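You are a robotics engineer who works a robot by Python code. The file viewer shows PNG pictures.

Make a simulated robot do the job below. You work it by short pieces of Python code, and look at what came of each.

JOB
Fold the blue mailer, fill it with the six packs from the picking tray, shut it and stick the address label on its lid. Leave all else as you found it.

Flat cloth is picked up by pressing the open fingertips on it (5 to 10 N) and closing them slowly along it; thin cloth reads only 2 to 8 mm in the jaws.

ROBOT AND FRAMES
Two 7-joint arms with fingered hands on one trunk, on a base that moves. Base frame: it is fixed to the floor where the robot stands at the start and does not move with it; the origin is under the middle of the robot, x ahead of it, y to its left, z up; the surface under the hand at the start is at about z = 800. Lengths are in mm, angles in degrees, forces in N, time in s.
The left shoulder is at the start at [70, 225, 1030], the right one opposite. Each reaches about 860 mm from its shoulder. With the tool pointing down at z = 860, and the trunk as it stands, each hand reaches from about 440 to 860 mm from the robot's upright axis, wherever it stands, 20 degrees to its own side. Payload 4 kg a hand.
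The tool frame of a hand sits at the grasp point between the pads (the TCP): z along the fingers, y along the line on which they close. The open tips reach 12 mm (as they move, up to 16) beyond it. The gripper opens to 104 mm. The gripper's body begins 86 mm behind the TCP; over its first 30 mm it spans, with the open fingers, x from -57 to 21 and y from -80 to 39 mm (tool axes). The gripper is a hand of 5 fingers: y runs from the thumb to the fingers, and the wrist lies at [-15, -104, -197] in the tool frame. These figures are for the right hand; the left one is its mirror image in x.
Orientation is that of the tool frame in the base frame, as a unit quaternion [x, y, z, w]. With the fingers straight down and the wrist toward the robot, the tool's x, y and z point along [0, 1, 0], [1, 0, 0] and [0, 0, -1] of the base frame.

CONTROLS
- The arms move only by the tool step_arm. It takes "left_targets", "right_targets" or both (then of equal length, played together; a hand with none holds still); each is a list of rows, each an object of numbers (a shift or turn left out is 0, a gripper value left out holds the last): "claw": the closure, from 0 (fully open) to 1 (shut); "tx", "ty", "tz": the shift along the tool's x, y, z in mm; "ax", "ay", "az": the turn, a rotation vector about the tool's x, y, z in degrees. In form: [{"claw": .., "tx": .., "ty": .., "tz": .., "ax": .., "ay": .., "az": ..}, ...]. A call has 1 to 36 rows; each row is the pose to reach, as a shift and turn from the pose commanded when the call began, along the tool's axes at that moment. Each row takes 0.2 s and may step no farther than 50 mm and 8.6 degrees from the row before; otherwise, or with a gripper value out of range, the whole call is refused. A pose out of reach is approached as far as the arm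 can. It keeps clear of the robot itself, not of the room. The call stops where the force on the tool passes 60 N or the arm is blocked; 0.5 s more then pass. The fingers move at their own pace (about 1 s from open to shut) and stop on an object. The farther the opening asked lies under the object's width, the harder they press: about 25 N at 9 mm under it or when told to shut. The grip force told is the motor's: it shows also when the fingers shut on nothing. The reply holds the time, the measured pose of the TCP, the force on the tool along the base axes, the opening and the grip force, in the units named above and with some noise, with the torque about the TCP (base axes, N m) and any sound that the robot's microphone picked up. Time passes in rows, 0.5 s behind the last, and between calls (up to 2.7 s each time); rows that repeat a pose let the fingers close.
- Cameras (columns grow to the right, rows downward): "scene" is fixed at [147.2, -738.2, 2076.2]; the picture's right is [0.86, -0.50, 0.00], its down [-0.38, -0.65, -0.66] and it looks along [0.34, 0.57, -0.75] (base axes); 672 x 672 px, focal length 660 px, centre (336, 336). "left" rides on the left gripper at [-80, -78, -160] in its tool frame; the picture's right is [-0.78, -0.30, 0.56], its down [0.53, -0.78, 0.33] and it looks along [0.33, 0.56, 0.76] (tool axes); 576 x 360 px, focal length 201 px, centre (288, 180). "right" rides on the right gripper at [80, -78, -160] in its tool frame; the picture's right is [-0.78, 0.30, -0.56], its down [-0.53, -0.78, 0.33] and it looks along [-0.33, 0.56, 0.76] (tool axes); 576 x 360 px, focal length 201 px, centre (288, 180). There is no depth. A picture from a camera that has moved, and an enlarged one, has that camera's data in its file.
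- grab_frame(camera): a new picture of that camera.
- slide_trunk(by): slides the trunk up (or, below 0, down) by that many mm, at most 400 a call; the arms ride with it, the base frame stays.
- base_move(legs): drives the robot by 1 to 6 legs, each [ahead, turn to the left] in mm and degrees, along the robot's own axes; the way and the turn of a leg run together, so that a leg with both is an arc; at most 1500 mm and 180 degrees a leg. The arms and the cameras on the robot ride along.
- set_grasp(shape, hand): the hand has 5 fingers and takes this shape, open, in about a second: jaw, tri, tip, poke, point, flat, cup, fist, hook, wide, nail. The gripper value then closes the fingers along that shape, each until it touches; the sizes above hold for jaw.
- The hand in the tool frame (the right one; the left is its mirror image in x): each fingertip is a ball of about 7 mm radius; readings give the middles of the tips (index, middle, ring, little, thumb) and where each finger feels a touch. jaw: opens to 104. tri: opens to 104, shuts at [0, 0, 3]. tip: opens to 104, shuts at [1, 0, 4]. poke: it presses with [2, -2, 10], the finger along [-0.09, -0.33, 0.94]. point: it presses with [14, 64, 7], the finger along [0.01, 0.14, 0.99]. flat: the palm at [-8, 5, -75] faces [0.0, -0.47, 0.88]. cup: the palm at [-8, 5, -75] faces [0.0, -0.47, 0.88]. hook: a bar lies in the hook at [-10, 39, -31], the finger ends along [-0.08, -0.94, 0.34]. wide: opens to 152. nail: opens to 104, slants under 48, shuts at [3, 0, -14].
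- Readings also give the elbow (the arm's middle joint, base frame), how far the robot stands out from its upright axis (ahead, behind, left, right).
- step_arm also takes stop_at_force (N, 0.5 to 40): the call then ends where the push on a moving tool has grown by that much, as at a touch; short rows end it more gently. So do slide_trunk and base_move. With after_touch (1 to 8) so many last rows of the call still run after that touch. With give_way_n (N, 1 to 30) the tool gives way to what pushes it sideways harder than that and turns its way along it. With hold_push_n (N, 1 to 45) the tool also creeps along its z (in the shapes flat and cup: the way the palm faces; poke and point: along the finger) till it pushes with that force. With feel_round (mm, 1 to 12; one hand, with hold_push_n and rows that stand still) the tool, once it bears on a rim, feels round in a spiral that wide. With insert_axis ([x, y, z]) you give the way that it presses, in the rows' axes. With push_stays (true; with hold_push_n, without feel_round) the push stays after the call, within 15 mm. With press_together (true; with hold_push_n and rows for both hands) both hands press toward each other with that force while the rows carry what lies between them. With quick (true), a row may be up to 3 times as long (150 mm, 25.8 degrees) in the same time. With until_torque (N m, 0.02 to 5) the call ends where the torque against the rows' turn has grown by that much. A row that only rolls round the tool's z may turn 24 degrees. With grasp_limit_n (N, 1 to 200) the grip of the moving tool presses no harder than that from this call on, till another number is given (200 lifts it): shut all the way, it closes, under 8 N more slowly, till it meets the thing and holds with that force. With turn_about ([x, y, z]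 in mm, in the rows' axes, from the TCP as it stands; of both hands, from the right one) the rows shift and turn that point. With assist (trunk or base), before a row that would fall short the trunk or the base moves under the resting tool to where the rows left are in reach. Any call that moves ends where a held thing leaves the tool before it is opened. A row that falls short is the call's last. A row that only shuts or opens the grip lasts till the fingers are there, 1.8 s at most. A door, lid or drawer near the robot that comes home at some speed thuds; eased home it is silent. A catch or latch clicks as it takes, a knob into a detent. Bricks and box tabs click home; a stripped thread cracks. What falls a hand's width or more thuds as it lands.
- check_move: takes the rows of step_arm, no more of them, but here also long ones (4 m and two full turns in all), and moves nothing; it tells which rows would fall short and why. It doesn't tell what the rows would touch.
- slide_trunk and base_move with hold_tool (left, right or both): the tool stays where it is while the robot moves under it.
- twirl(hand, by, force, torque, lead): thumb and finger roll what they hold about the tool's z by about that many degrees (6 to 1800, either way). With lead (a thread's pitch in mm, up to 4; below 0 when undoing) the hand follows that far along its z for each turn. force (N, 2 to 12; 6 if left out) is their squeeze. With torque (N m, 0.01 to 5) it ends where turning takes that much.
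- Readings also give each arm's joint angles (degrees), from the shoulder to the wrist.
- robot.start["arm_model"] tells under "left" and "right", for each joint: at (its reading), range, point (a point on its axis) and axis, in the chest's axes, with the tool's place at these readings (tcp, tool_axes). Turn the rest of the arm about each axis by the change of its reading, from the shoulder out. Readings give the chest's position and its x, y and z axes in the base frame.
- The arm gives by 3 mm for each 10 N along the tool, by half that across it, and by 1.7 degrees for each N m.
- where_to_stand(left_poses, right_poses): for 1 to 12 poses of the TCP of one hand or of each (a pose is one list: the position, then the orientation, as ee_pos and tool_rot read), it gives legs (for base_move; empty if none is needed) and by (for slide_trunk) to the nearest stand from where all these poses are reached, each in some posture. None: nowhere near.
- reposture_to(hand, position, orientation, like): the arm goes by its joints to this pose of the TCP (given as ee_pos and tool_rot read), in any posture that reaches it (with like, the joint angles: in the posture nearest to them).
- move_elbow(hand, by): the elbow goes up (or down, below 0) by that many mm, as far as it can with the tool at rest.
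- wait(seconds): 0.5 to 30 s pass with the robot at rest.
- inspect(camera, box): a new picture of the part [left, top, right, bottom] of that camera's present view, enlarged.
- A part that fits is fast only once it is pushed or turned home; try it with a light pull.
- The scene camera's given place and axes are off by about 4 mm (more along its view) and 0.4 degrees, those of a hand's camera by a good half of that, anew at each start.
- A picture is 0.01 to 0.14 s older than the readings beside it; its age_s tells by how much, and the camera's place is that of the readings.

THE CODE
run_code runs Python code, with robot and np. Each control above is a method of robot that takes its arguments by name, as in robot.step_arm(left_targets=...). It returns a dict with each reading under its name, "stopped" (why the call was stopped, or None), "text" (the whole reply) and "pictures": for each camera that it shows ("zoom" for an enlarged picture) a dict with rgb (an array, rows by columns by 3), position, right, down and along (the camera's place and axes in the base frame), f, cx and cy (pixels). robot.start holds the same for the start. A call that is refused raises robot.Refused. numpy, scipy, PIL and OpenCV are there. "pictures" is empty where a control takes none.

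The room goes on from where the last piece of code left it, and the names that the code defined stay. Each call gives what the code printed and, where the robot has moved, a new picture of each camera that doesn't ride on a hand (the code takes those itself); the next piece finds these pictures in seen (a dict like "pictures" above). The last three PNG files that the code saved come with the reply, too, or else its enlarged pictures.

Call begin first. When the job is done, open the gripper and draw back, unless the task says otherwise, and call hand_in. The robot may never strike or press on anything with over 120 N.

Request:
begin()

```text
The code runs in /workdir/runs/start0.
clock: 0.0
left_ee_pos: [158.5, 491.2, 999.0]
left_tool_rot: [0.707, 0.707, -0.001, -0.001]
left_wrist_force: [0.4, -1.7, -0.3]
left_ft_torque: [-0.01, 0.0, -0.04]
left_gripper_width: 103.6
left_gripper_force: 0.0
left_shape: jaw
left_fingertips: [[-6.2, 57.8, 2.1], [10.6, 59.5, 4.2], [27.9, 59.8, 0.8], [42.4, 57.5, -19.1], [0.0, -59.2, 2.4]]
left_joint angles: [132.0, 13.9, 61.5, 126.0, 69.2, 108.7, 35.4]
left_elbow: [301.1, 319.1, 1248.6]
right_ee_pos: [435.1, 68.3, 1033.1]
right_tool_rot: [0.707, 0.707, -0.001, 0.0]
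right_wrist_force: [0.1, -0.5, -0.3]
right_ft_torque: [0.02, -0.01, -0.01]
right_gripper_width: 103.3
right_gripper_force: 0.1
right_shape: jaw
right_fingertips: [[5.3, 57.7, 2.9], [-10.7, 59.8, 3.4], [-28.0, 59.2, 0.7], [-43.6, 56.6, -19.0], [0.3, -59.3, 2.2]]
right_joint angles: [119.2, 8.4, -81.6, 102.7, -96.0, 98.7, -86.8]
right_elbow: [356.0, -251.8, 1194.6]
trunk travel left (down, up): [-525.0, 415.0]
robot x, y, heading: [0.7, 2.3, -0.1]
stands out: [512.0, 270.0, 557.0, 311.0]
chest position: [0.5, 1.2, 1030.1]
chest axes: [[1.0, 0.0, -0.0001], [0.0, 1.0, -0.0002], [0.0001, 0.0002, 1.0]]
at 0 s; pictures: scene
```

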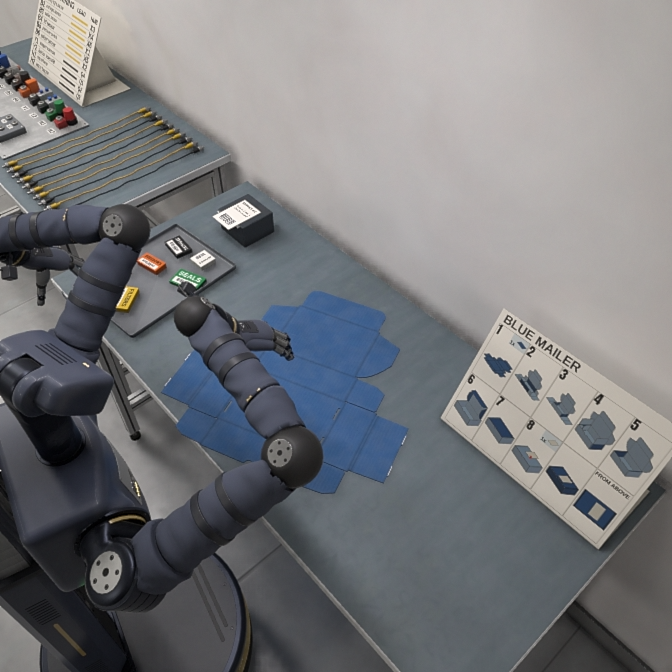

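```python
import numpy as np, cv2
from PIL import Image
print(robot.start.keys())
r=robot.inspect(camera="scene", box=[430,300,672,560])
Image.fromarray(r['pictures']['zoom']['rgb']).save('a.png')
print(r['text'])
r=robot.inspect(camera="scene", box=[150,270,420,510])
Image.fromarray(r['pictures']['zoom']['rgb']).save('b.png')
r=robot.inspect(camera="scene", box=[90,180,290,350])
Image.fromarray(r['pictures']['zoom']['rgb']).save('c.png')
print(r['pictures']['zoom']['rgb'].shape)
print(robot.start['arm_model'])
```

```text
dict_keys(['stopped', 'text', 'clock', 'left_ee_pos', 'left_tool_rot', 'left_wrist_force', 'left_ft_torque', 'left_gripper_width', 'left_gripper_force', 'left_shape', 'left_fingertips', 'left_joint angles', 'left_elbow', 'right_ee_pos', 'right_tool_rot', 'right_wrist_force', 'right_ft_torque', 'right_gripper_width', 'right_gripper_force', 'right_shape', 'right_fingertips', 'right_joint angles', 'right_elbow', 'trunk travel left (down, up)', 'robot x, y, heading', 'stands out', 'chest position', 'chest axes', 'pictures', 'arm_model'])
2.58 times; it has an f, cx and cy of its own
(672, 672, 3)
{'left': {'at': [131.99, 13.92, 61.52, 125.99, 69.2, 108.66, 35.41], 'range': [[-66.0, 170.0], [-23.0, 147.0], [-147.0, 147.0], [2.0, 144.0], [-164.0, 164.0], [-115.0, 115.0], [-172.0, 172.0]], 'point': [[69.9, 154.8, 0.1], [69.9, 224.8, 0.1], [141.3, 248.6, 64.4], [298.4, 321.2, 218.7], [224.2, 389.6, 210.9], [53.6, 505.4, 166.8], [86.7, 505.4, 122.9]], 'axis': [[0.0, -1.0, -0.0002], [-0.6691, -0.0001, 0.7432], [-0.7214, -0.2404, -0.6495], [-0.5029, -0.4629, 0.73], [0.8092, -0.549, 0.2093], [-0.4627, -0.815, -0.349], [-0.602, -0.0001, 0.7985]], 'slides': [False, False, False, False, False, False, False], 'tcp': [158.1, 490.4, -30.4], 'tool_axes': [[0.0, 1.0, 0.0001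], [1.0, 0.0, 0.0003], [0.0003, 0.0001, -1.0]]}, 'right': {'at': [119.21, 8.43, -81.58, 102.66, -96.0, 98.73, -86.79], 'range': [[-66.0, 170.0], [-23.0, 147.0], [-147.0, 147.0], [2.0, 144.0], [-164.0, 164.0], [-115.0, 115.0], [-172.0, 172.0]], 'point': [[69.9, -155.2, 0.1], [69.9, -225.2, 0.0], [155.3, -239.7, 47.8], [355.9, -254.0, 163.4], [359.5, -154.7, 182.4], [330.9, 53.4, 201.0], [364.0, 53.4, 157.0]], 'axis': [[0.0, -1.0, -0.0002], [0.4881, 0.0001, -0.8728], [0.8633, -0.1467, 0.4828], [-0.5016, -0.1451, 0.8528], [-0.1355, 0.9868, 0.0881], [-0.7973, -0.0558, -0.601], [0.6019, 0.0002, -0.7986]], 'slides': [False, False, False, False, False, False, False], 'tcp': [435.4, 68.4, 3.7], 'tool_axes': [[0.0, 1.0, 0.0002], [1.0, 0.0, 0.0001], [0.0001, 0.0002, -1.0]]}}
at 0 s; pictures: a.png, b.png, c.png
```

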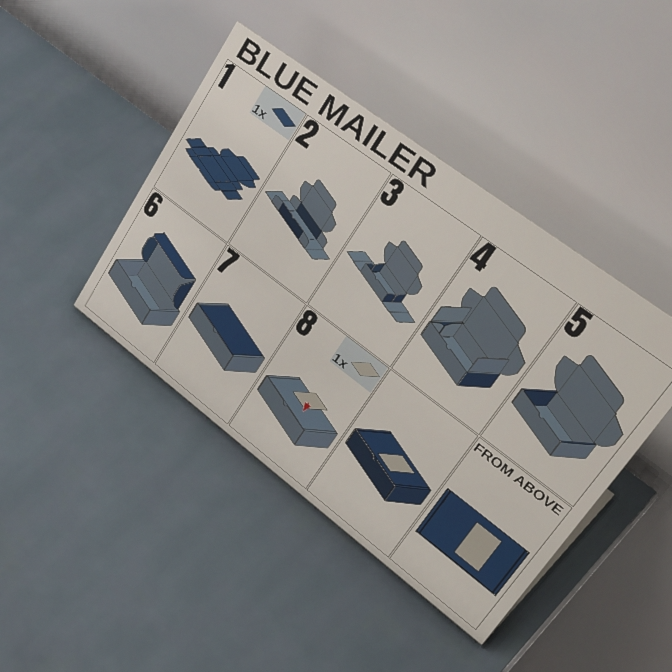

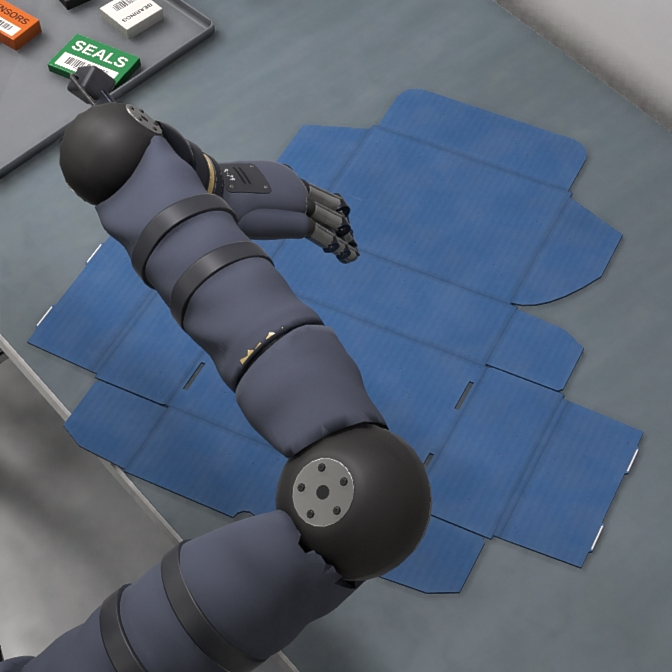

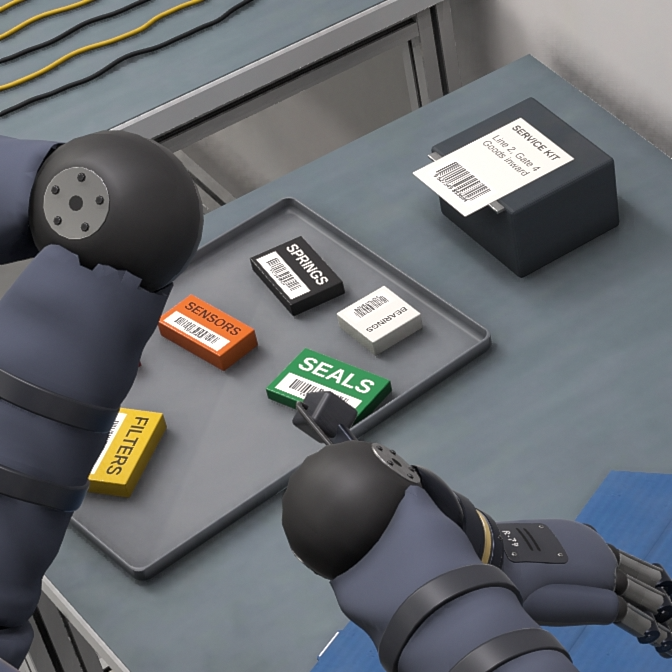

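```python
def zoom(cam,box,name):
    r=robot.inspect(camera=cam, box=[int(b) for b in box])
    Image.fromarray(r['pictures']['zoom']['rgb']).save(name)
    return r['pictures']['zoom']
zoom('scene',[470,320,590,440],'a.png')
zoom('scene',[560,380,672,492],'b.png')
zoom('scene',[445,375,565,495],'c.png')
```

```text
at 0 s; pictures: a.png, b.png, c.png
```

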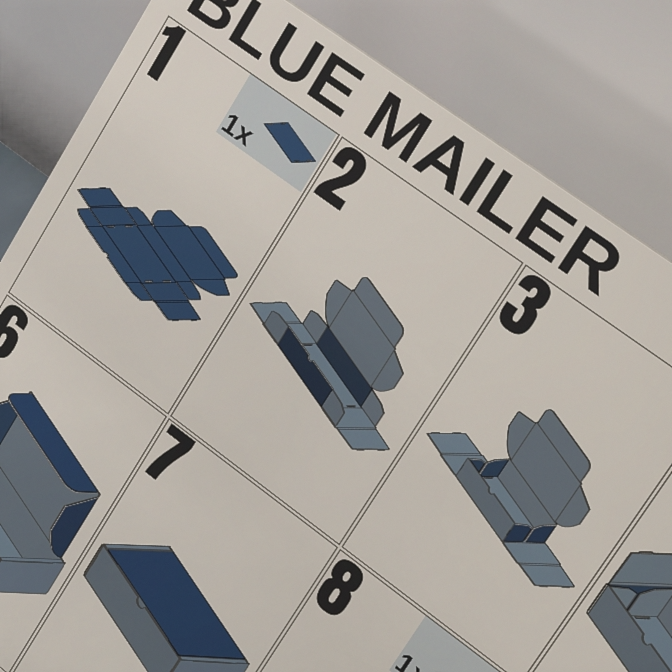

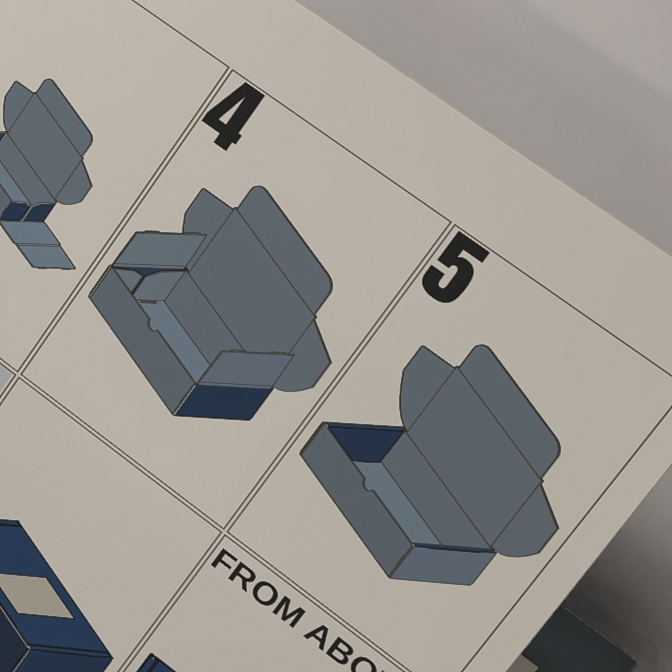

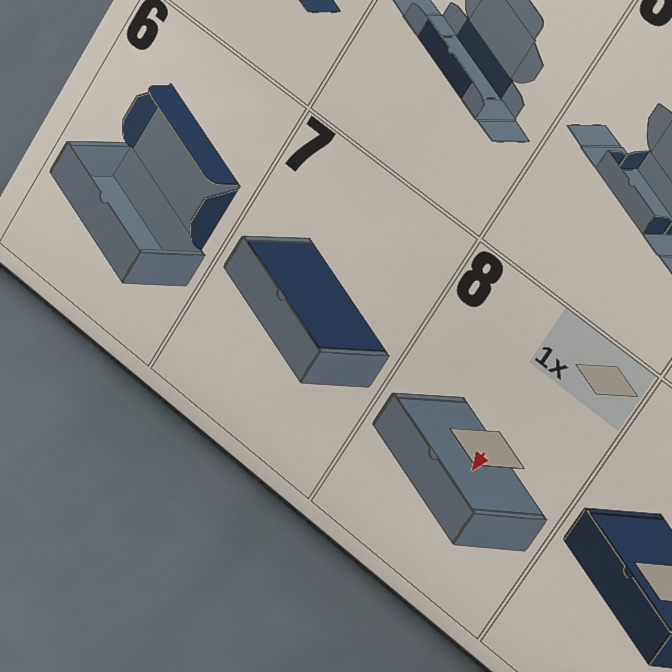

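```python
import time
from scipy.spatial.transform import Rotation as Rot, Slerp
def grab(cam,name=None):
    r=robot.grab_frame(camera=cam)
    p=r['pictures'][cam]
    if name: Image.fromarray(p['rgb']).save(name)
    return p
pl=grab('left','a.png'); pr=grab('right','b.png')
print({k:v for k,v in pr.items() if k!='rgb'})
ps=grab('scene')
print({k:v for k,v in ps.items() if k!='rgb'})
zoom('scene',[530,430,660,560],'c.png')
```

```text
{'position': array([ 356.9,  149.4, 1195. ]), 'right': array([ 0.2968, -0.7755,  0.5572]), 'down': array([-0.7768, -0.5355, -0.3317]), 'along': array([ 0.5556, -0.3344, -0.7613]), 'f': 201.4, 'cx': 288.0, 'cy': 180.0, 'age_s': 0.05}
{'position': array([ 147.2, -738.2, 2076.2]), 'right': array([ 0.8633, -0.5047,  0.    ]), 'down': array([-0.3774, -0.6456, -0.6639]), 'along': array([ 0.3351,  0.5732, -0.7478]), 'f': 660.5, 'cx': 336.0, 'cy': 336.0, 'age_s': 0.049}
at 0 s; pictures: a.png, b.png, c.png
```

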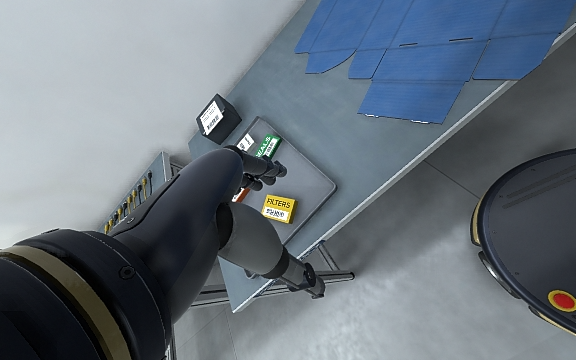

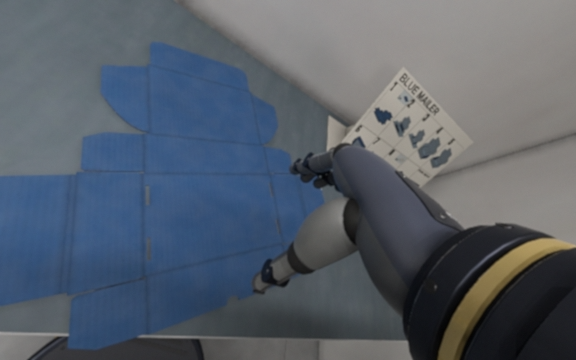

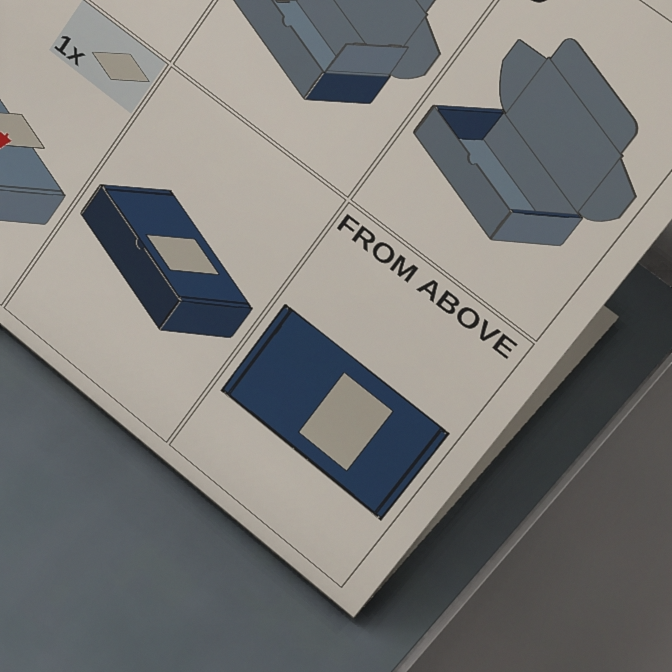

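```python
def ray(p,u,v):
    d=np.array(p['along'])+np.array(p['right'])*(u-p['cx'])/p['f']+np.array(p['down'])*(v-p['cy'])/p['f']
    return np.array(p['position'],float), d/np.linalg.norm(d)
def onz(p,u,v,z=800):
    o,d=ray(p,u,v); return o+d*(z-o[2])/d[2]
def proj(p,X):
    X=np.array(X,float)-np.array(p['position'])
    a=X@np.array(p['along'])
    return np.stack([p['cx']+p['f']*(X@np.array(p['right']))/a, p['cy']+p['f']*(X@np.array(p['down']))/a],-1)
def tri(obs):
    A=np.zeros((3,3));b=np.zeros(3)
    for p,u,v in obs:
        o,d=ray(p,u,v); M=np.eye(3)-np.outer(d,d); A+=M; b+=M@o
    X=np.linalg.solve(A,b)
    return X,[np.round(np.linalg.norm(np.cross(X-ray(p,u,v)[0],ray(p,u,v)[1])),1) for p,u,v in obs]
np.set_printoptions(precision=1,suppress=True)
for n,(u,v) in dict(tabFL=(55,283),tabBL=(247,182),tabF2=(395,670),tabBR=(665,487),boardL=(442,418),boardR=(600,547),trayA=(133,336),trayB=(236,267),trayC=(175,224),disp=(245,247),bl1=(161,392),bl2=(385,483),bl3=(408,430),bl4=(315,291),bl5=(386,313)).items():
    print(n,onz(ps,u,v))
def ortho(p,x0,x1,y0,y1,z=800,s=1.5,name=None,grid=50):
    # picture with x up, y left
    H=int((x1-x0)*s);W=int((y1-y0)*s)
    ys=y1-(np.arange(W)+.5)/s; xs=x1-(np.arange(H)+.5)/s
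    Y,X=np.meshgrid(ys,xs)
    P=np.stack([X,Y,np.full_like(X,z)],-1)
    uv=proj(p,P).astype(np.float32)-0.5
    im=cv2.remap(p['rgb'],uv[...,0],uv[...,1],cv2.INTER_CUBIC)
    im=np.ascontiguousarray(im)
    if grid:
        for x in range(int(np.ceil(x0/grid))*grid,int(x1),grid):
            r=int((x1-x)*s); cv2.line(im,(0,r),(12,r),(255,255,0),1); cv2.putText(im,str(x),(14,r+4),0,0.4,(255,255,0),1)
            for y in range(int(np.ceil(y0/grid))*grid,int(y1),grid):
                c=int((y1-y)*s); cv2.drawMarker(im,(c,r),(255,255,0),cv2.MARKER_CROSS,5,1)
        for y in range(int(np.ceil(y0/grid))*grid,int(y1),grid):
            c=int((y1-y)*s); cv2.line(im,(c,0),(c,12),(255,255,0),1); cv2.putText(im,str(y),(c-12,24),0,0.4,(255,255,0),1)
    if name: Image.fromarray(im).save(name)
    return im
ortho(ps,200,1100,-900,900,s=0.7,name='a.png',grid=100);
```

```text
tabFL [143.7 804.8 800. ]
tabBL [807.4 965.7 800. ]
tabF2 [ 407.9 -500.7  800. ]
tabBR [1110.2 -491.1  800. ]
boardL [ 803.3 -104.8  800. ]
boardR [ 891.2 -518.5  800. ]
trayA [266.3 504.7 800. ]
trayB [605.8 610.6 800. ]
trayC [526.2 880.5 800. ]
disp [664.8 676.4 800. ]
bl1 [265.2 296.9 800. ]
bl2 [ 596.3 -179.5  800. ]
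bl3 [716.1 -92.3 800. ]
bl4 [752.7 412.1 800. ]
bl5 [875.6 243.5 800. ]
at 0 s; pictures: a.png
```

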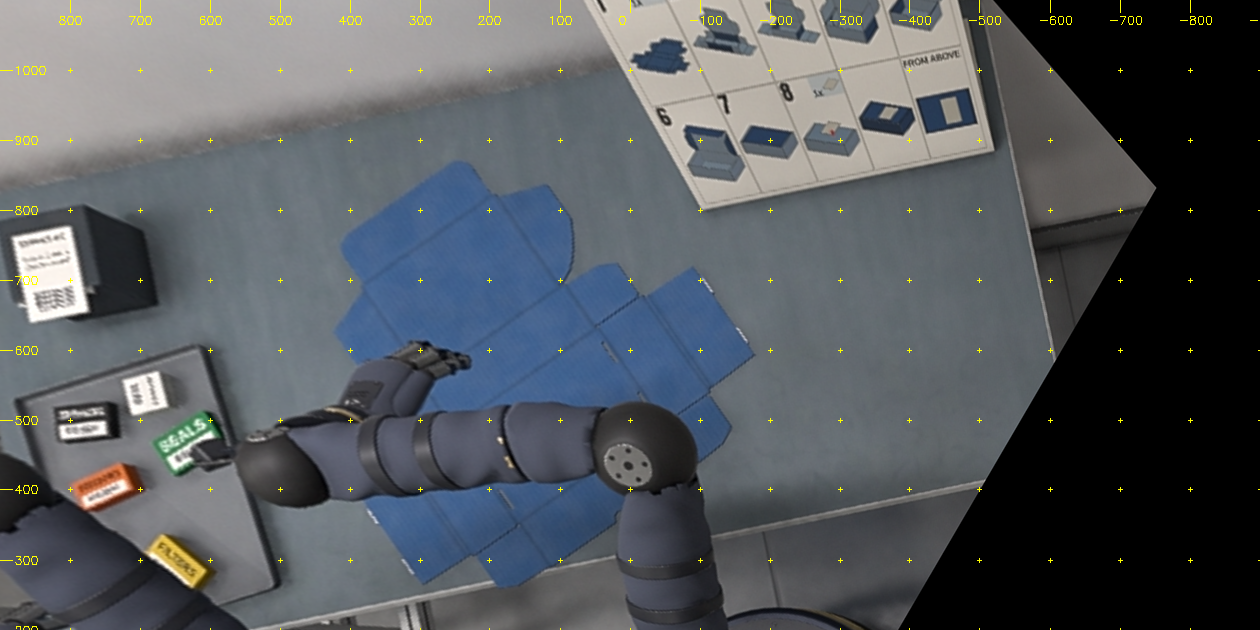

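```python
S={'last':robot.start}
CMD={}
def meas(h,r=None):
    r=r or S['last']
    return np.array(r[h+'_ee_pos'],float), Rot.from_quat(r[h+'_tool_rot'])
def sync(h=None):
    for k in ([h] if h else ['left','right']): CMD[k]=meas(k)
sync()
def upd(r):
    if 'left_ee_pos' in r or 'right_ee_pos' in r:
        d=dict(S['last']); d.update(r); S['last']=d
    return r
def show(h=None,r=None):
    r=r or S['last']
    for k in ([h] if h else ['left','right']):
        p,R=meas(k,r)
        print(k[0].upper(),'p',p,'F',np.array(r[k+'_wrist_force']),'w',r[k+'_gripper_width'],'g',r[k+'_gripper_force'],'J',np.round(r[k+'_joint angles']).astype(int).tolist())
    if r.get('stopped'): print('  STOP:',r['stopped'])
def mkrows(h,wps,step=40,astep=8,start=None):
    # wps: list of (pos,Rot[,claw]) ; returns list of absolute poses
    p0,R0=start or CMD[h]; out=[]
    for w in wps:
        p1=np.array(w[0],float) if w[0] is not None else p0; R1=w[1] if (len(w)>1 and w[1] is not None) else R0; c=w[2] if len(w)>2 else None
        rv=(R0.inv()*R1).as_rotvec()
        n=int(max(1,np.ceil(np.linalg.norm(p1-p0)/step-1e-6),np.ceil(np.degrees(np.linalg.norm(rv))/astep-1e-6)))
        for i in range(1,n+1):
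            out.append((p0+(p1-p0)*i/n,R0*Rot.from_rotvec(rv*i/n),c))
        p0,R0=p1,R1
    return out
def rel(h,poses):
    p0,R0=CMD[h]; rows=[]
    for p,R,c in poses:
        t=R0.inv().apply(p-p0); a=np.degrees((R0.inv()*R).as_rotvec())
        d=dict(tx=float(t[0]),ty=float(t[1]),tz=float(t[2]),ax=float(a[0]),ay=float(a[1]),az=float(a[2]))
        if c is not None: d['claw']=float(c)
        rows.append(d)
    return rows
def play(P,verbose=True,**kw):
    # P: dict hand->list of abs poses
    n=max(len(v) for v in P.values())
    for h in P: P[h]=P[h]+[P[h][-1]]*(n-len(P[h]))
    i=0
    while i<n:
        j=min(n,i+36)
        # keep the turn from the start under 170 deg
        for h in P:
            for k in range(i,j):
                if np.degrees((CMD[h][1].inv()*P[h][k][1]).magnitude())>165: j=k;break
        args={h+'_targets':rel(h,P[h][i:j]) for h in P}
        r=upd(robot.step_arm(**args,**kw))
        if r['stopped'] or kw.get('hold_push_n') or kw.get('give_way_n'):
            for h in P: sync(h)
            if r['stopped']: break
        else:
            for h in P:
                CMD[h]=(P[h][j-1][0],P[h][j-1][1])
                pm,Rm=meas(h); e=np.linalg.norm(pm-CMD[h][0]); ea=np.degrees((Rm.inv()*CMD[h][1]).magnitude())
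                if e>6 or ea>3: print('  !! off',h,pm-CMD[h][0],round(ea,1))
        i=j
    if verbose:
        for h in P: show(h,r)
        extra(r)
    return r
def extra(r):
    for l in r['text'].split('\n'):
        if not any(l.startswith(k) for k in ['clock','left_ee','right_ee','left_tool','right_tool','left_wrist','right_wrist','left_ft','right_ft','left_gr','right_gr','left_shape','right_shape','left_fingertips','right_fingertips','left_joint','right_joint','left_elbow','right_elbow','trunk travel','robot x','stands out','chest']) and l.strip():
            print('  >',l)
def go(h,wps,step=40,astep=8,verbose=True,**kw):
    return play({h:mkrows(h,wps,step,astep)},verbose=verbose,**kw)
def chk(h,wps):
    P=[(np.array(w[0],float),w[1] if len(w)>1 else CMD[h][1],None) for w in wps]
    r=robot.check_move(**{h+'_targets':rel(h,P)})
    print(r['text']); return r
RD=Rot.from_matrix(np.array([[0,1,0],[1,0,0],[0,0,-1]]).T)
r=chk('right',[([380,-380,1060],RD)])
print(r.keys())
```

```text
every row is in reach
right fingertips at the last pose, as now bent (base frame): [[438.0, -374.0, 1057.0], [439.0, -391.0, 1056.0], [439.0, -408.0, 1060.0], [437.0, -423.0, 1079.0], [321.0, -380.0, 1058.0]]
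dict_keys(['stopped', 'text', 'every row is in reach', 'right fingertips at the last pose, as now bent (base frame)', 'pictures'])
at 0 s; pictures: scene
```

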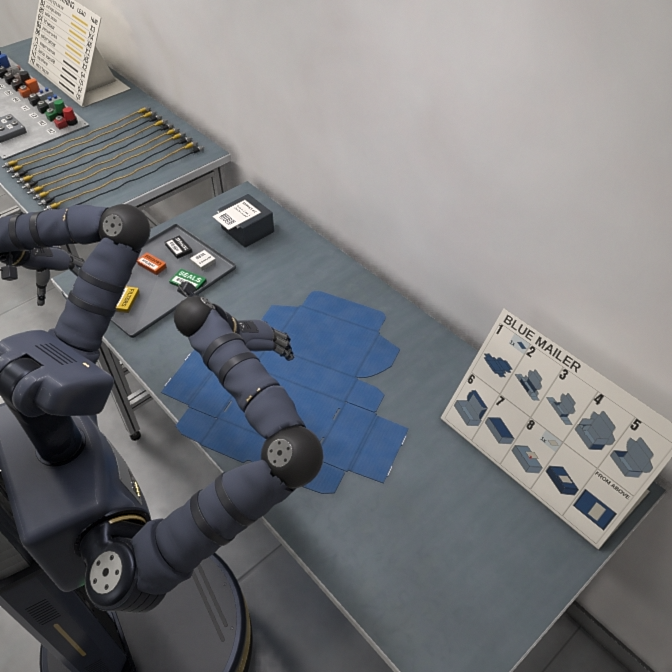

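```python
r=go('right',[([400,-420,1040],RD)])
print(r['text'])
z0=zoom('scene',[150,270,420,510],'a.png')
ortho(z0,220,900,-220,480,s=1.4,name='b.png');
```

```text
R p [ 401.4 -419.1 1040.9] F [0.1 0.2 0.2] w 103.3 g 0.0 J [118, 90, -75, 116, -87, 95, -154]
  > right joints allow a turn about the tool's z of: [40.0, -10.0]
clock: 3.2
left_ee_pos: [158.8, 491.5, 998.6]
left_tool_rot: [0.707, 0.707, -0.001, -0.001]
left_wrist_force: [-0.2, 0.1, -0.3]
left_ft_torque: [0.02, -0.01, -0.05]
left_gripper_width: 103.6
left_gripper_force: 0.1
left_shape: jaw
left_fingertips: [[-6.2, 57.8, 2.1], [10.6, 59.5, 4.2], [27.9, 59.8, 0.8], [42.4, 57.5, -19.1], [0.0, -59.2, 2.4]]
left_joint angles: [132.0, 13.8, 61.4, 125.8, 69.1, 108.8, 35.6]
left_elbow: [298.2, 320.4, 1245.8]
right_ee_pos: [401.4, -419.1, 1040.9]
right_tool_rot: [0.707, 0.707, -0.001, 0.0]
right_wrist_force: [0.1, 0.2, 0.2]
right_ft_torque: [0.0, 0.0, -0.03]
right_gripper_width: 103.3
right_gripper_force: 0.0
right_shape: jaw
right_fingertips: [[5.3, 57.7, 2.9], [-10.7, 59.8, 3.4], [-28.0, 59.2, 0.7], [-43.6, 56.6, -19.0], [0.3, -59.3, 2.2]]
right_joint angles: [117.7, 89.7, -74.9, 116.1, -87.4, 95.2, -153.5]
right_elbow: [86.6, -556.1, 1043.1]
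right joints allow a turn about the tool's z of: [40.0, -10.0]
trunk travel left (down, up): [-525.0, 415.0]
robot x, y, heading: [0.7, 2.3, -0.1]
stands out: [477.0, 270.0, 558.0, 619.0]
chest position: [0.1, 0.2, 1027.5]
chest axes: [[1.0, 0.0, -0.0003], [0.0, 1.0, -0.0004], [0.0003, 0.0004, 1.0]]
at 3 s; pictures: scene, a.png, b.png
```

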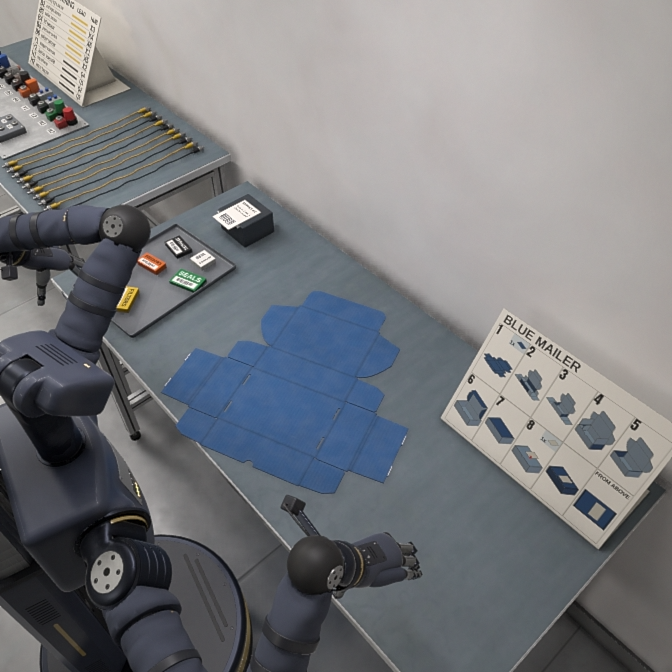

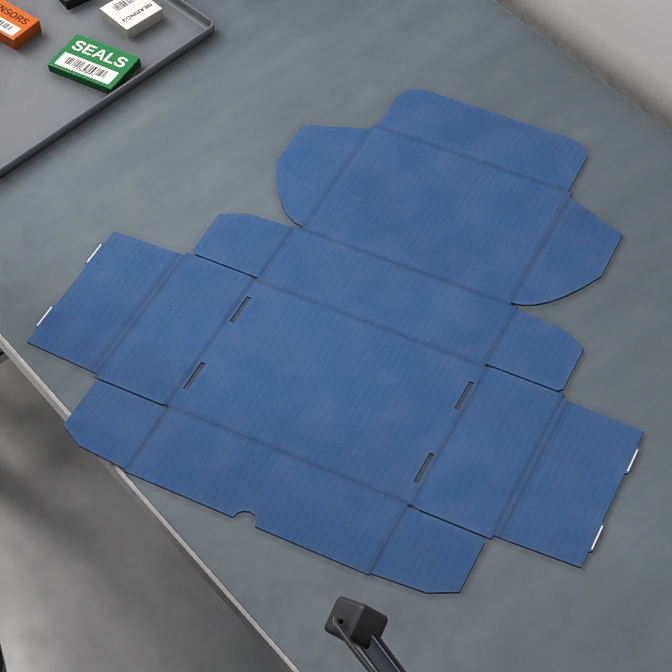

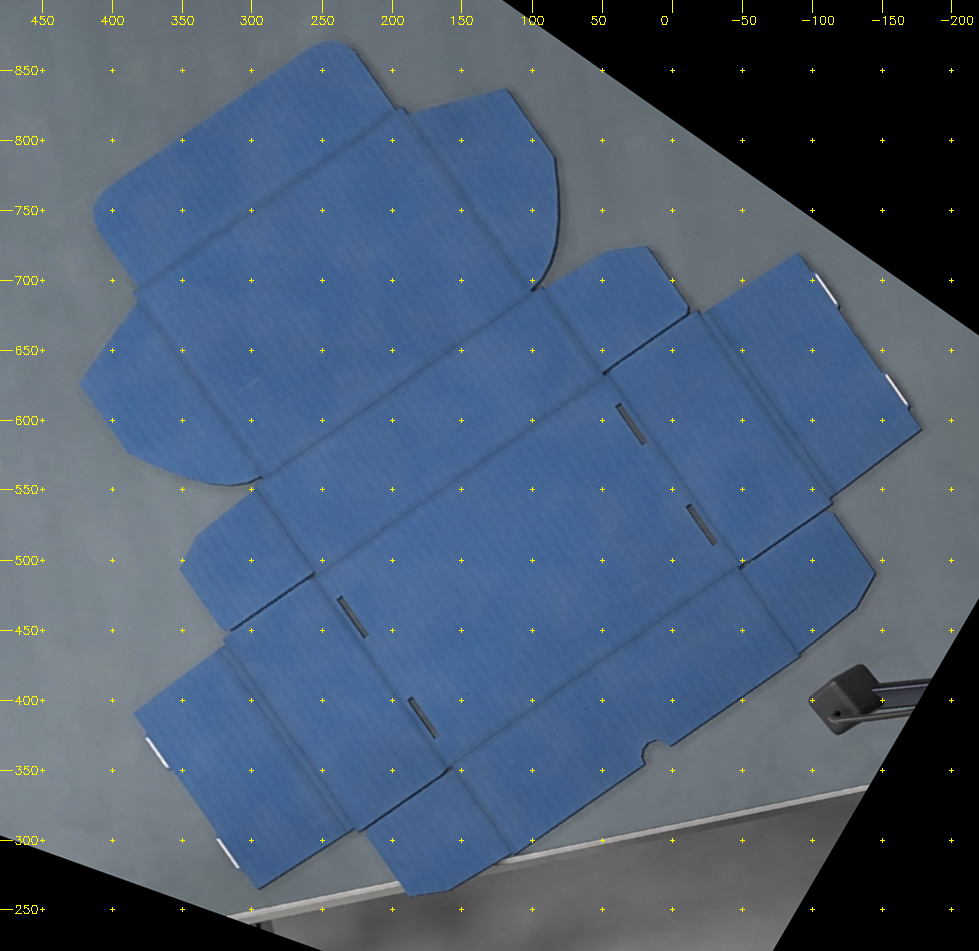

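```python
def orthoF(p,c,ang,u0,u1,v0,v1,z=800,s=1.5,name=None,grid=50):
    H=int((u1-u0)*s);W=int((v1-v0)*s)
    vs=v1-(np.arange(W)+.5)/s; us=u1-(np.arange(H)+.5)/s
    V,U=np.meshgrid(vs,us); a=np.radians(ang)
    P=np.stack([c[0]+U*np.cos(a)-V*np.sin(a),c[1]+U*np.sin(a)+V*np.cos(a),np.full_like(U,z)],-1)
    uv=proj(p,P).astype(np.float32)-0.5
    im=np.ascontiguousarray(cv2.remap(p['rgb'],uv[...,0],uv[...,1],cv2.INTER_CUBIC))
    if grid:
        for x in range(int(np.ceil(u0/grid))*grid,int(u1),grid):
            r=int((u1-x)*s); cv2.line(im,(0,r),(12,r),(255,255,0),1); cv2.putText(im,str(x),(14,r+4),0,0.4,(255,255,0),1)
            for y in range(int(np.ceil(v0/grid))*grid,int(v1),grid):
                cc=int((v1-y)*s); cv2.drawMarker(im,(cc,r),(255,255,0),cv2.MARKER_CROSS,5,1)
        for y in range(int(np.ceil(v0/grid))*grid,int(v1),grid):
            cc=int((v1-y)*s); cv2.line(im,(cc,0),(cc,12),(255,255,0),1); cv2.putText(im,str(y),(cc-12,24),0,0.4,(255,255,0),1)
    if name: Image.fromarray(im).save(name)
    return im
orthoF(z0,(491.8,103.6),34.8,-200,420,-310,310,s=2,name='a.png')
zoom('scene',[300,390,412,502],'b.png')
zoom('scene',[155,345,267,457],'c.png');
```

```text
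at 3 s; pictures: a.png, b.png, c.png
```

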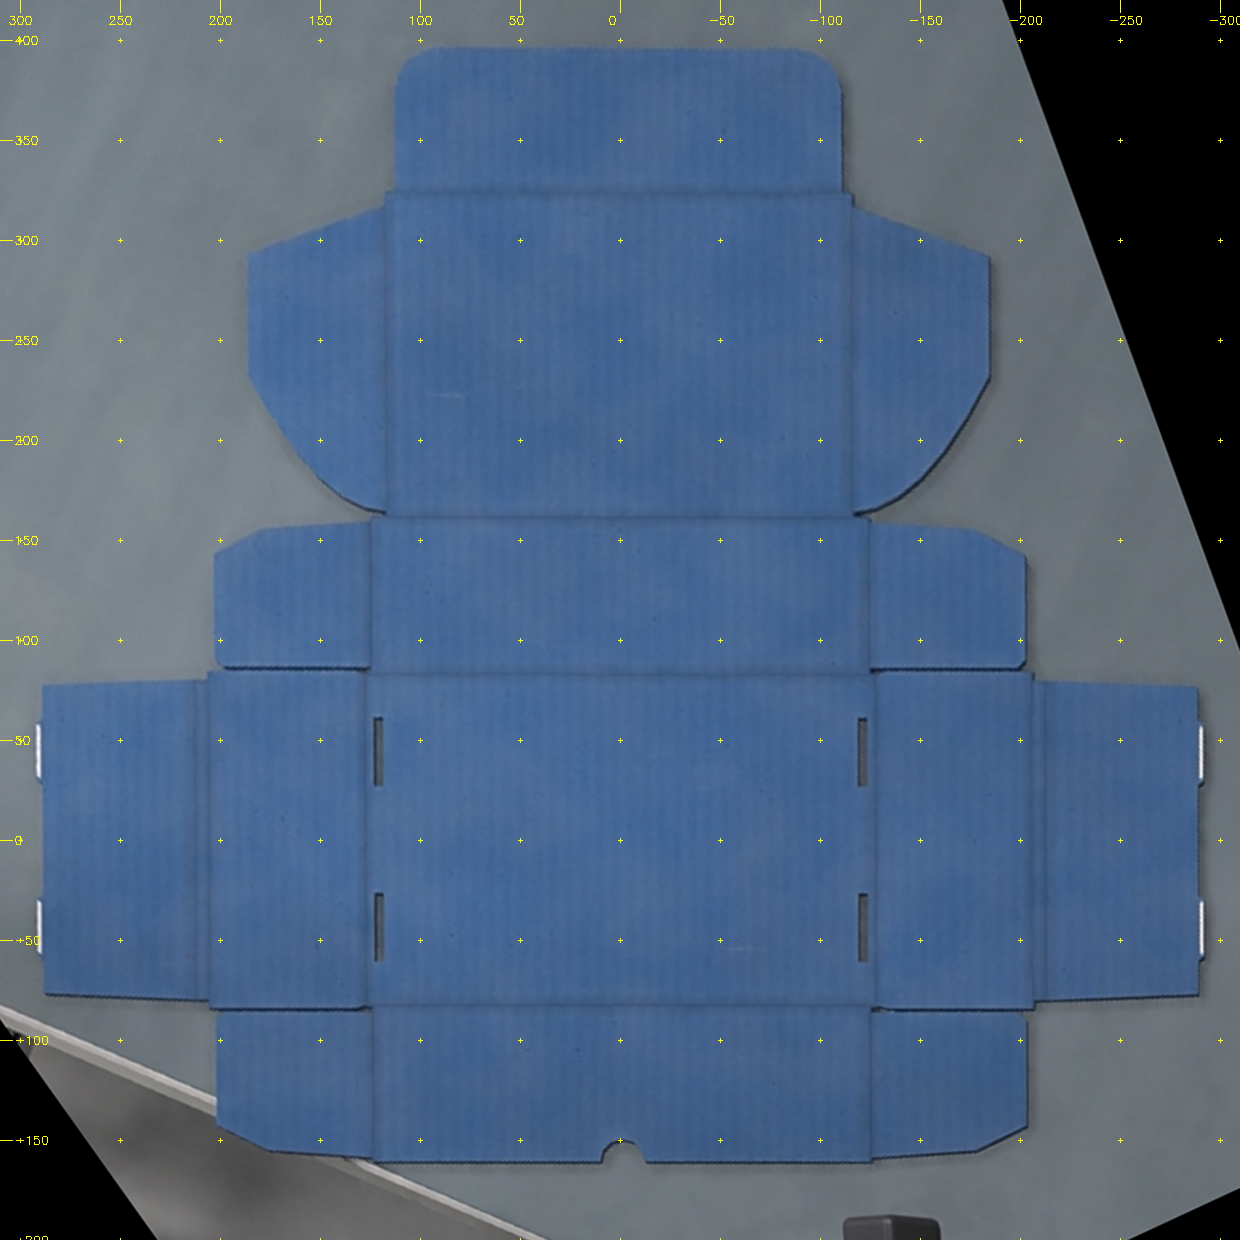

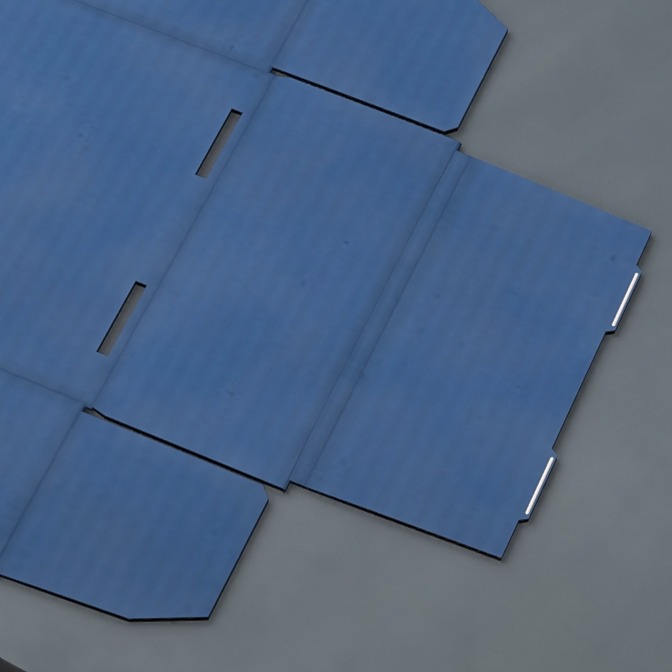

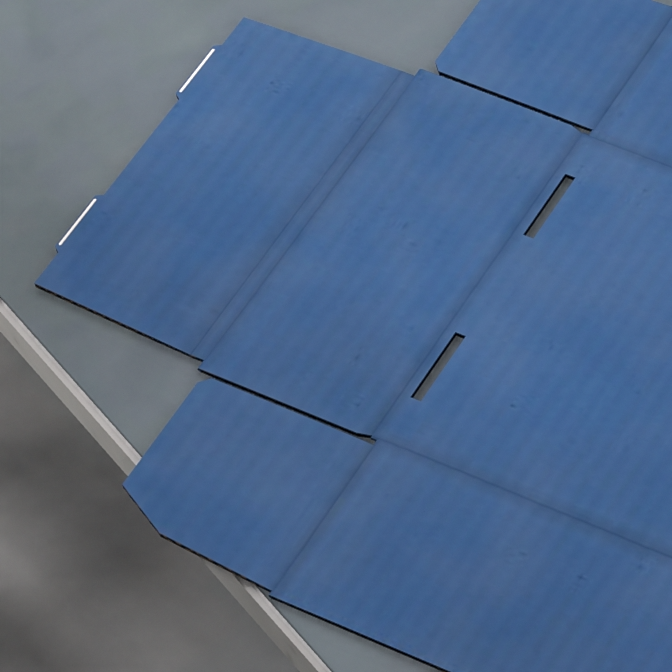

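```python
def shape(h,s):
    r=upd(robot.set_grasp(shape=s,hand=h)); return r
def claw(h,c,n=1,**kw):
    return play({h:[(CMD[h][0],CMD[h][1],c)]*n},verbose=False,**kw)
def zoomat(X,half=56,name=None):
    u,v=proj(ps,X); u=min(max(u,half),672-half); v=min(max(v,half),672-half)
    r=robot.inspect(camera='scene', box=[int(u-half),int(v-half),int(u+half),int(v+half)])
    p=r['pictures']['zoom']
    if name: Image.fromarray(p['rgb']).save(name)
    return p
def sheet(ims,name,cols=3,size=None):
    ims=[cv2.resize(i,size) if size else i for i in ims]
    h=max(i.shape[0] for i in ims); w=max(i.shape[1] for i in ims)
    rows=(len(ims)+cols-1)//cols
    out=np.zeros((rows*h,cols*w,3),np.uint8)
    for k,i in enumerate(ims): out[(k//cols)*h:(k//cols)*h+i.shape[0],(k%cols)*w:(k%cols)*w+i.shape[1]]=i
    Image.fromarray(out).save(name)
# turn the hand so that the scene camera sees it from the side
Rv=Rot.from_rotvec([0,0,np.radians(0)])*RD
print(chk('right',[([480,-300,1060],Rot.from_rotvec(np.radians([35,0,0]))*RD)])['text'][:0])
print(chk('right',[([480,-300,1060],Rot.from_rotvec(np.radians([60,0,0]))*RD)])['text'][:0])
print(chk('right',[([480,-300,1060],Rot.from_rotvec(np.radians([-60,0,0]))*RD)])['text'][:0])
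```

```text
every row is in reach
right fingertips at the last pose, as now bent (base frame): [[538.0, -293.0, 1061.0], [539.0, -306.0, 1051.0], [539.0, -323.0, 1044.0], [537.0, -346.0, 1051.0], [421.0, -299.0, 1058.0]]

every row is in reach
right fingertips at the last pose, as now bent (base frame): [[538.0, -294.0, 1064.0], [539.0, -302.0, 1049.0], [539.0, -314.0, 1036.0], [537.0, -338.0, 1032.0], [421.0, -298.0, 1059.0]]

every row is in reach
right fingertips at the last pose, as now bent (base frame): [[538.0, -299.0, 1053.0], [539.0, -309.0, 1068.0], [539.0, -314.0, 1084.0], [537.0, -305.0, 1107.0], [421.0, -302.0, 1059.0]]
at 3 s; pictures: scene
```

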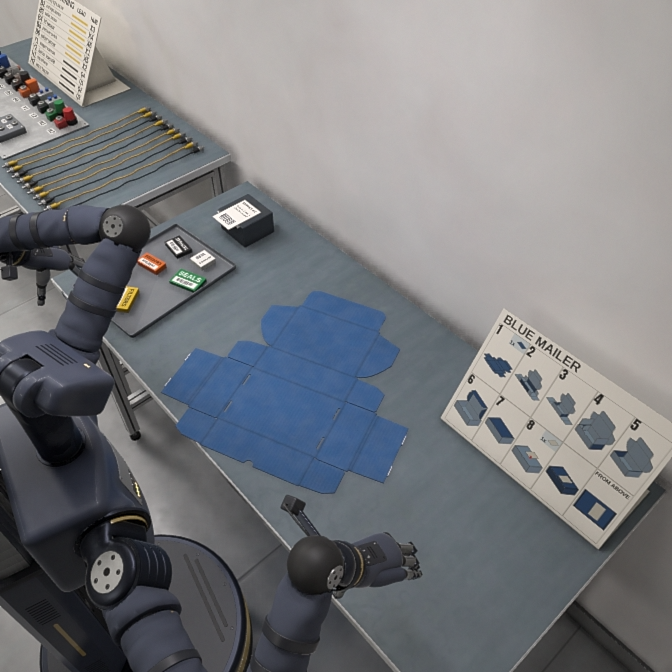

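```python
AM=robot.start['arm_model']
def chest(r=None):
    r=r or S['last']; return np.array(r['chest position'],float), np.array(r['chest axes'],float).T
def _rot(a,t):
    K=np.array([[0,-a[2],a[1]],[a[2],0,-a[0]],[-a[1],a[0],0]]); return np.eye(3)+np.sin(t)*K+(1-np.cos(t))*K@K
def fk(h,q,ch=None):
    m=AM[h]; R=np.eye(3); t=np.zeros(3); pts=[];axs=[]
    for i in range(7):
        a=np.array(m['axis'][i]); a=a/np.linalg.norm(a); p=np.array(m['point'][i])
        pts.append(R@p+t); axs.append(R@a)
        Ri=_rot(a,np.radians(q[i]-m['at'][i]))
        t=R@(p-Ri@p)+t; R=R@Ri
    cp,cR=ch or chest()
    return cR@(R@np.array(m['tcp'])+t)+cp, cR@R@np.array(m['tool_axes']).T, np.array(pts)@cR.T+cp, np.array(axs)@cR.T
for h in ['left','right']:
    p,R,pts,axs=fk(h,S['last'][h+'_joint angles']); print(p,meas(h)[0],pts[3],S['last'][h+'_elbow'])
def ik(h,p,R,q0,ch=None,it=80,pull=0.02):
    rng=np.array(AM[h]['range']); q=np.array(q0,float); Rm=R.as_matrix(); mid=rng.mean(1); half=(rng[:,1]-rng[:,0])/2
    for k in range(it):
        pp,RR,pts,axs=fk(h,q,ch)
        e=np.r_[(p-pp)/300,Rot.from_matrix(Rm@RR.T).as_rotvec()]
        J=np.vstack([np.cross(axs,pp-pts).T/300,axs.T])
        Ji=J.T@np.linalg.inv(J@J.T+1e-3*np.eye(6))
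        x=(q-mid)/half
        g=-np.sign(x)*np.abs(x)**5*pull*(k<it-10)*8
        dq=Ji@e+(np.eye(7)-Ji@J)@g
        m=np.abs(dq).max()
        if m>0.3: dq*=0.3/m
        q=np.clip(q+np.degrees(dq),rng[:,0]+1,rng[:,1]-1)
    pp,RR,pts,axs=fk(h,q,ch)
    err=np.linalg.norm(p-pp)+np.degrees(Rot.from_matrix(Rm@RR.T).magnitude())*3
    marg=np.minimum(q-rng[:,0],rng[:,1]-q).min()
    return q,err,marg,pts
def Rx(a): return Rot.from_rotvec(np.radians([a,0,0]))
def Ry(a): return Rot.from_rotvec(np.radians([0,a,0]))
def Rz(a): return Rot.from_rotvec(np.radians([0,0,a]))
r=go('right',[([500,-280,1060],Rx(60)*RD),([500,-230,1060],Rx(105)*RD)])
zoomat([480,-290,1060],100,'a.png');
```

```text
[158.5 490.7 998.3] [158.8 491.5 998.6] [ 298.7  320.8 1246.2] [298.2, 320.4, 1245.8]
[ 400.8 -419.6 1039.6] [ 401.4 -419.1 1040.9] [  86.2 -554.9 1042.1] [86.6, -556.1, 1043.1]
R p [ 499.8 -229.2 1060. ] F [ 0.1  0.3 -0.2] w 103.6 g 0.0 J [15, 44, 10, 115, -65, 43, -126]
  > right joints allow a turn about the tool's z of: [360.0, -40.0]
at 8 s; pictures: scene, a.png
```

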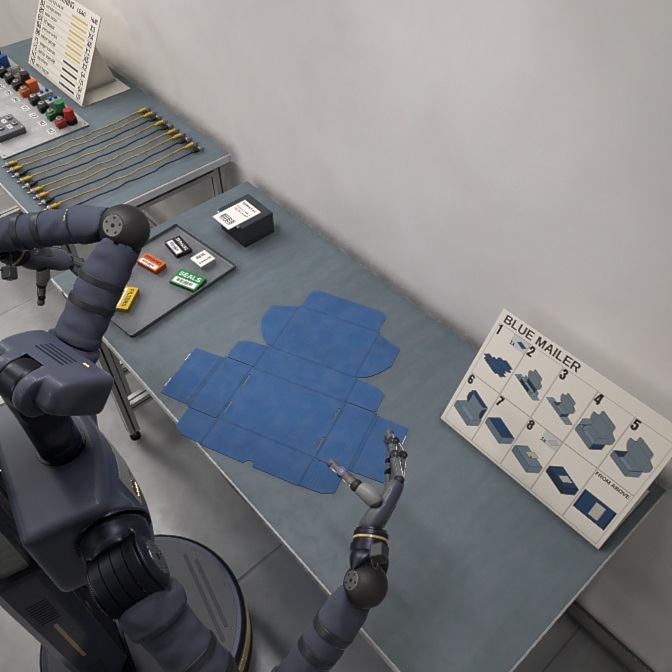

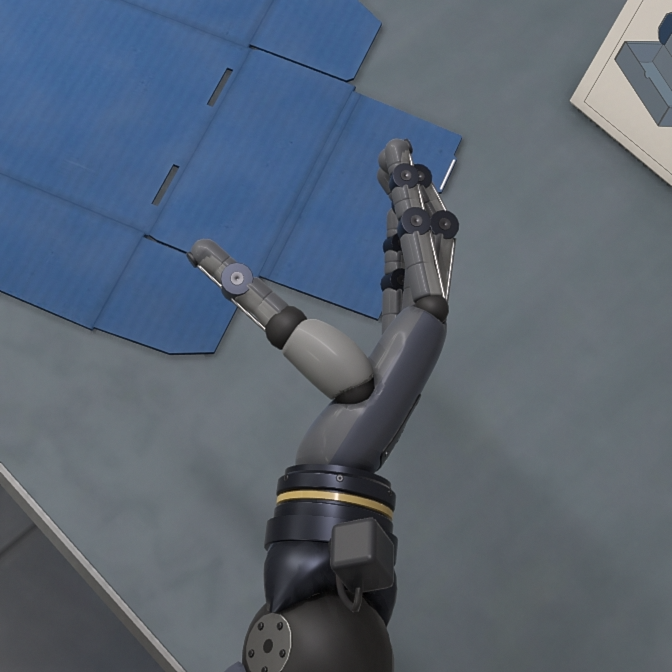

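```python
def planeview(p,O,eu,ev,u0,u1,v0,v1,s=2,grid=20):
    # picture: right = eu, down = ev
    W=int((u1-u0)*s);H=int((v1-v0)*s)
    U,V=np.meshgrid(u0+(np.arange(W)+.5)/s,v0+(np.arange(H)+.5)/s)
    P=O+U[...,None]*eu+V[...,None]*ev
    uv=proj(p,P).astype(np.float32)-0.5
    im=np.ascontiguousarray(cv2.remap(p['rgb'],uv[...,0],uv[...,1],cv2.INTER_CUBIC))
    for u in range(int(np.ceil(u0/grid))*grid,int(u1),grid):
        for v in range(int(np.ceil(v0/grid))*grid,int(v1),grid):
            cv2.drawMarker(im,(int((u-u0)*s),int((v-v0)*s)),(255,0,0) if (u==0 and v==0) else (255,255,0),cv2.MARKER_CROSS,9 if (u==0 and v==0) else 3,1)
        if u%(2*grid)==0: cv2.putText(im,str(u),(int((u-u0)*s)-10,12),0,0.4,(255,255,0),1)
    for v in range(int(np.ceil(v0/grid))*grid,int(v1),grid):
        if v%(2*grid)==0: cv2.putText(im,str(v),(2,int((v-v0)*s)+4),0,0.4,(255,255,0),1)
    return im
TIPS={}
ims=[]
for sh,cs in [('jaw',[0,0.6,1]),('nail',[0,0.55,1]),('poke',[0,1]),('point',[0,1]),('flat',[0,1]),('hook',[0]),('wide',[0]),('tip',[1]),('fist',[0])]:
    shape('right',sh)
    for c in cs:
        if c>0: claw('right',c,3)
        p,R=meas('right'); z=zoomat(p+R.apply([0,0,-60]),85)
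        im=planeview(z,p,R.apply([0,1,0]),R.apply([0,0,1]),-110,130,-170,30,s=1.7)
        cv2.putText(im,f'{sh} {c}',(250,40),0,0.6,(255,255,255),2); ims.append(im)
        TIPS[sh,c]=np.array(S['last']['right_fingertips'])
        print(sh,c,S['last']['right_gripper_width'],S['last']['right_fingertips'])
sheet(ims[:6],'a.png');sheet(ims[6:12],'b.png');sheet(ims[12:],'c.png')
```

```text
jaw 0 103.6 [[5.3, 57.7, 2.9], [-10.7, 59.8, 3.4], [-28.0, 59.2, 0.7], [-43.6, 56.6, -19.0], [0.3, -59.3, 2.2]]
jaw 0.6 40.4 [[5.7, 27.7, 4.2], [-11.1, 27.8, 3.7], [-27.5, 29.2, -0.3], [-43.1, 29.6, -11.8], [0.9, -28.5, 3.5]]
jaw 1 0.0 [[6.5, 3.6, 4.2], [-9.7, 2.6, 2.7], [-27.3, 4.4, 1.4], [-42.2, 5.0, -12.2], [-1.0, 0.2, 0.1]]
nail 0 93.4 [[0.3, 55.8, 3.0], [-9.2, -5.6, -44.8], [-24.5, -9.2, -52.2], [-36.4, -8.2, -58.3], [0.5, -53.7, 1.7]]
nail 0.55 46.0 [[0.3, 29.5, -14.0], [-9.2, -3.9, -47.4], [-25.3, -7.4, -55.0], [-37.4, -7.4, -61.0], [1.7, -31.1, -14.6]]
nail 1 0.0 [[5.7, 2.8, -13.6], [-9.3, -5.0, -49.9], [-24.7, -7.2, -58.4], [-36.3, -7.4, -63.8], [1.5, -5.6, -16.0]]
poke 0 0.0 [[1.6, 5.9, 5.3], [-8.6, -3.4, -41.9], [-24.7, -7.3, -50.4], [-37.6, -7.9, -56.2], [11.3, 0.7, -38.6]]
poke 1 0.0 [[2.2, 1.4, 3.2], [-9.5, -3.1, -46.9], [-24.8, -6.8, -54.8], [-37.5, -9.1, -61.4], [6.4, -2.5, -40.9]]
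point 0 0.0 [[13.4, 62.5, 0.7], [-9.8, -7.3, -54.4], [-24.9, -11.5, -57.3], [-37.4, -10.6, -59.8], [19.5, 33.0, -28.7]]
point 1 0.0 [[12.0, 59.6, 1.7], [-9.9, -7.2, -57.2], [-24.9, -10.0, -62.2], [-36.7, -10.1, -67.3], [17.8, 30.8, -26.9]]
flat 0 0.0 [[12.5, 94.6, -22.7], [-11.4, 99.1, -11.9], [-31.9, 89.1, -14.9], [-56.6, 67.5, -28.9], [42.7, 55.6, -47.2]]
flat 1 95.9 [[12.7, 96.6, -24.5], [-11.3, 106.0, -19.9], [-33.5, 94.8, -19.8], [-54.8, 75.9, -36.0], [39.9, 55.6, -47.3]]
hook 0 39.9 [[7.4, 34.6, -16.1], [-10.6, 41.1, -7.8], [-27.8, 33.1, -15.6], [-48.9, 24.0, -29.4], [49.1, 49.0, -41.7]]
wide 0 127.7 [[6.0, 82.7, -14.4], [-10.9, 77.9, -11.1], [-26.4, 80.6, -14.5], [-46.1, 72.8, -34.1], [8.0, -77.3, -9.5]]
tip 1 60.2 [[0.4, 49.7, 4.9], [-9.0, -4.9, -47.9], [-25.3, -7.7, -54.3], [-37.2, -7.9, -61.6], [0.5, -16.5, 3.0]]
fist 0 0.0 [[5.2, -5.8, -55.4], [-9.3, -7.6, -52.2], [-24.5, -10.0, -58.3], [-38.2, -9.8, -62.1], [21.0, 19.6, -19.4]]
at 36 s; pictures: scene, a.png, b.png, c.png
```

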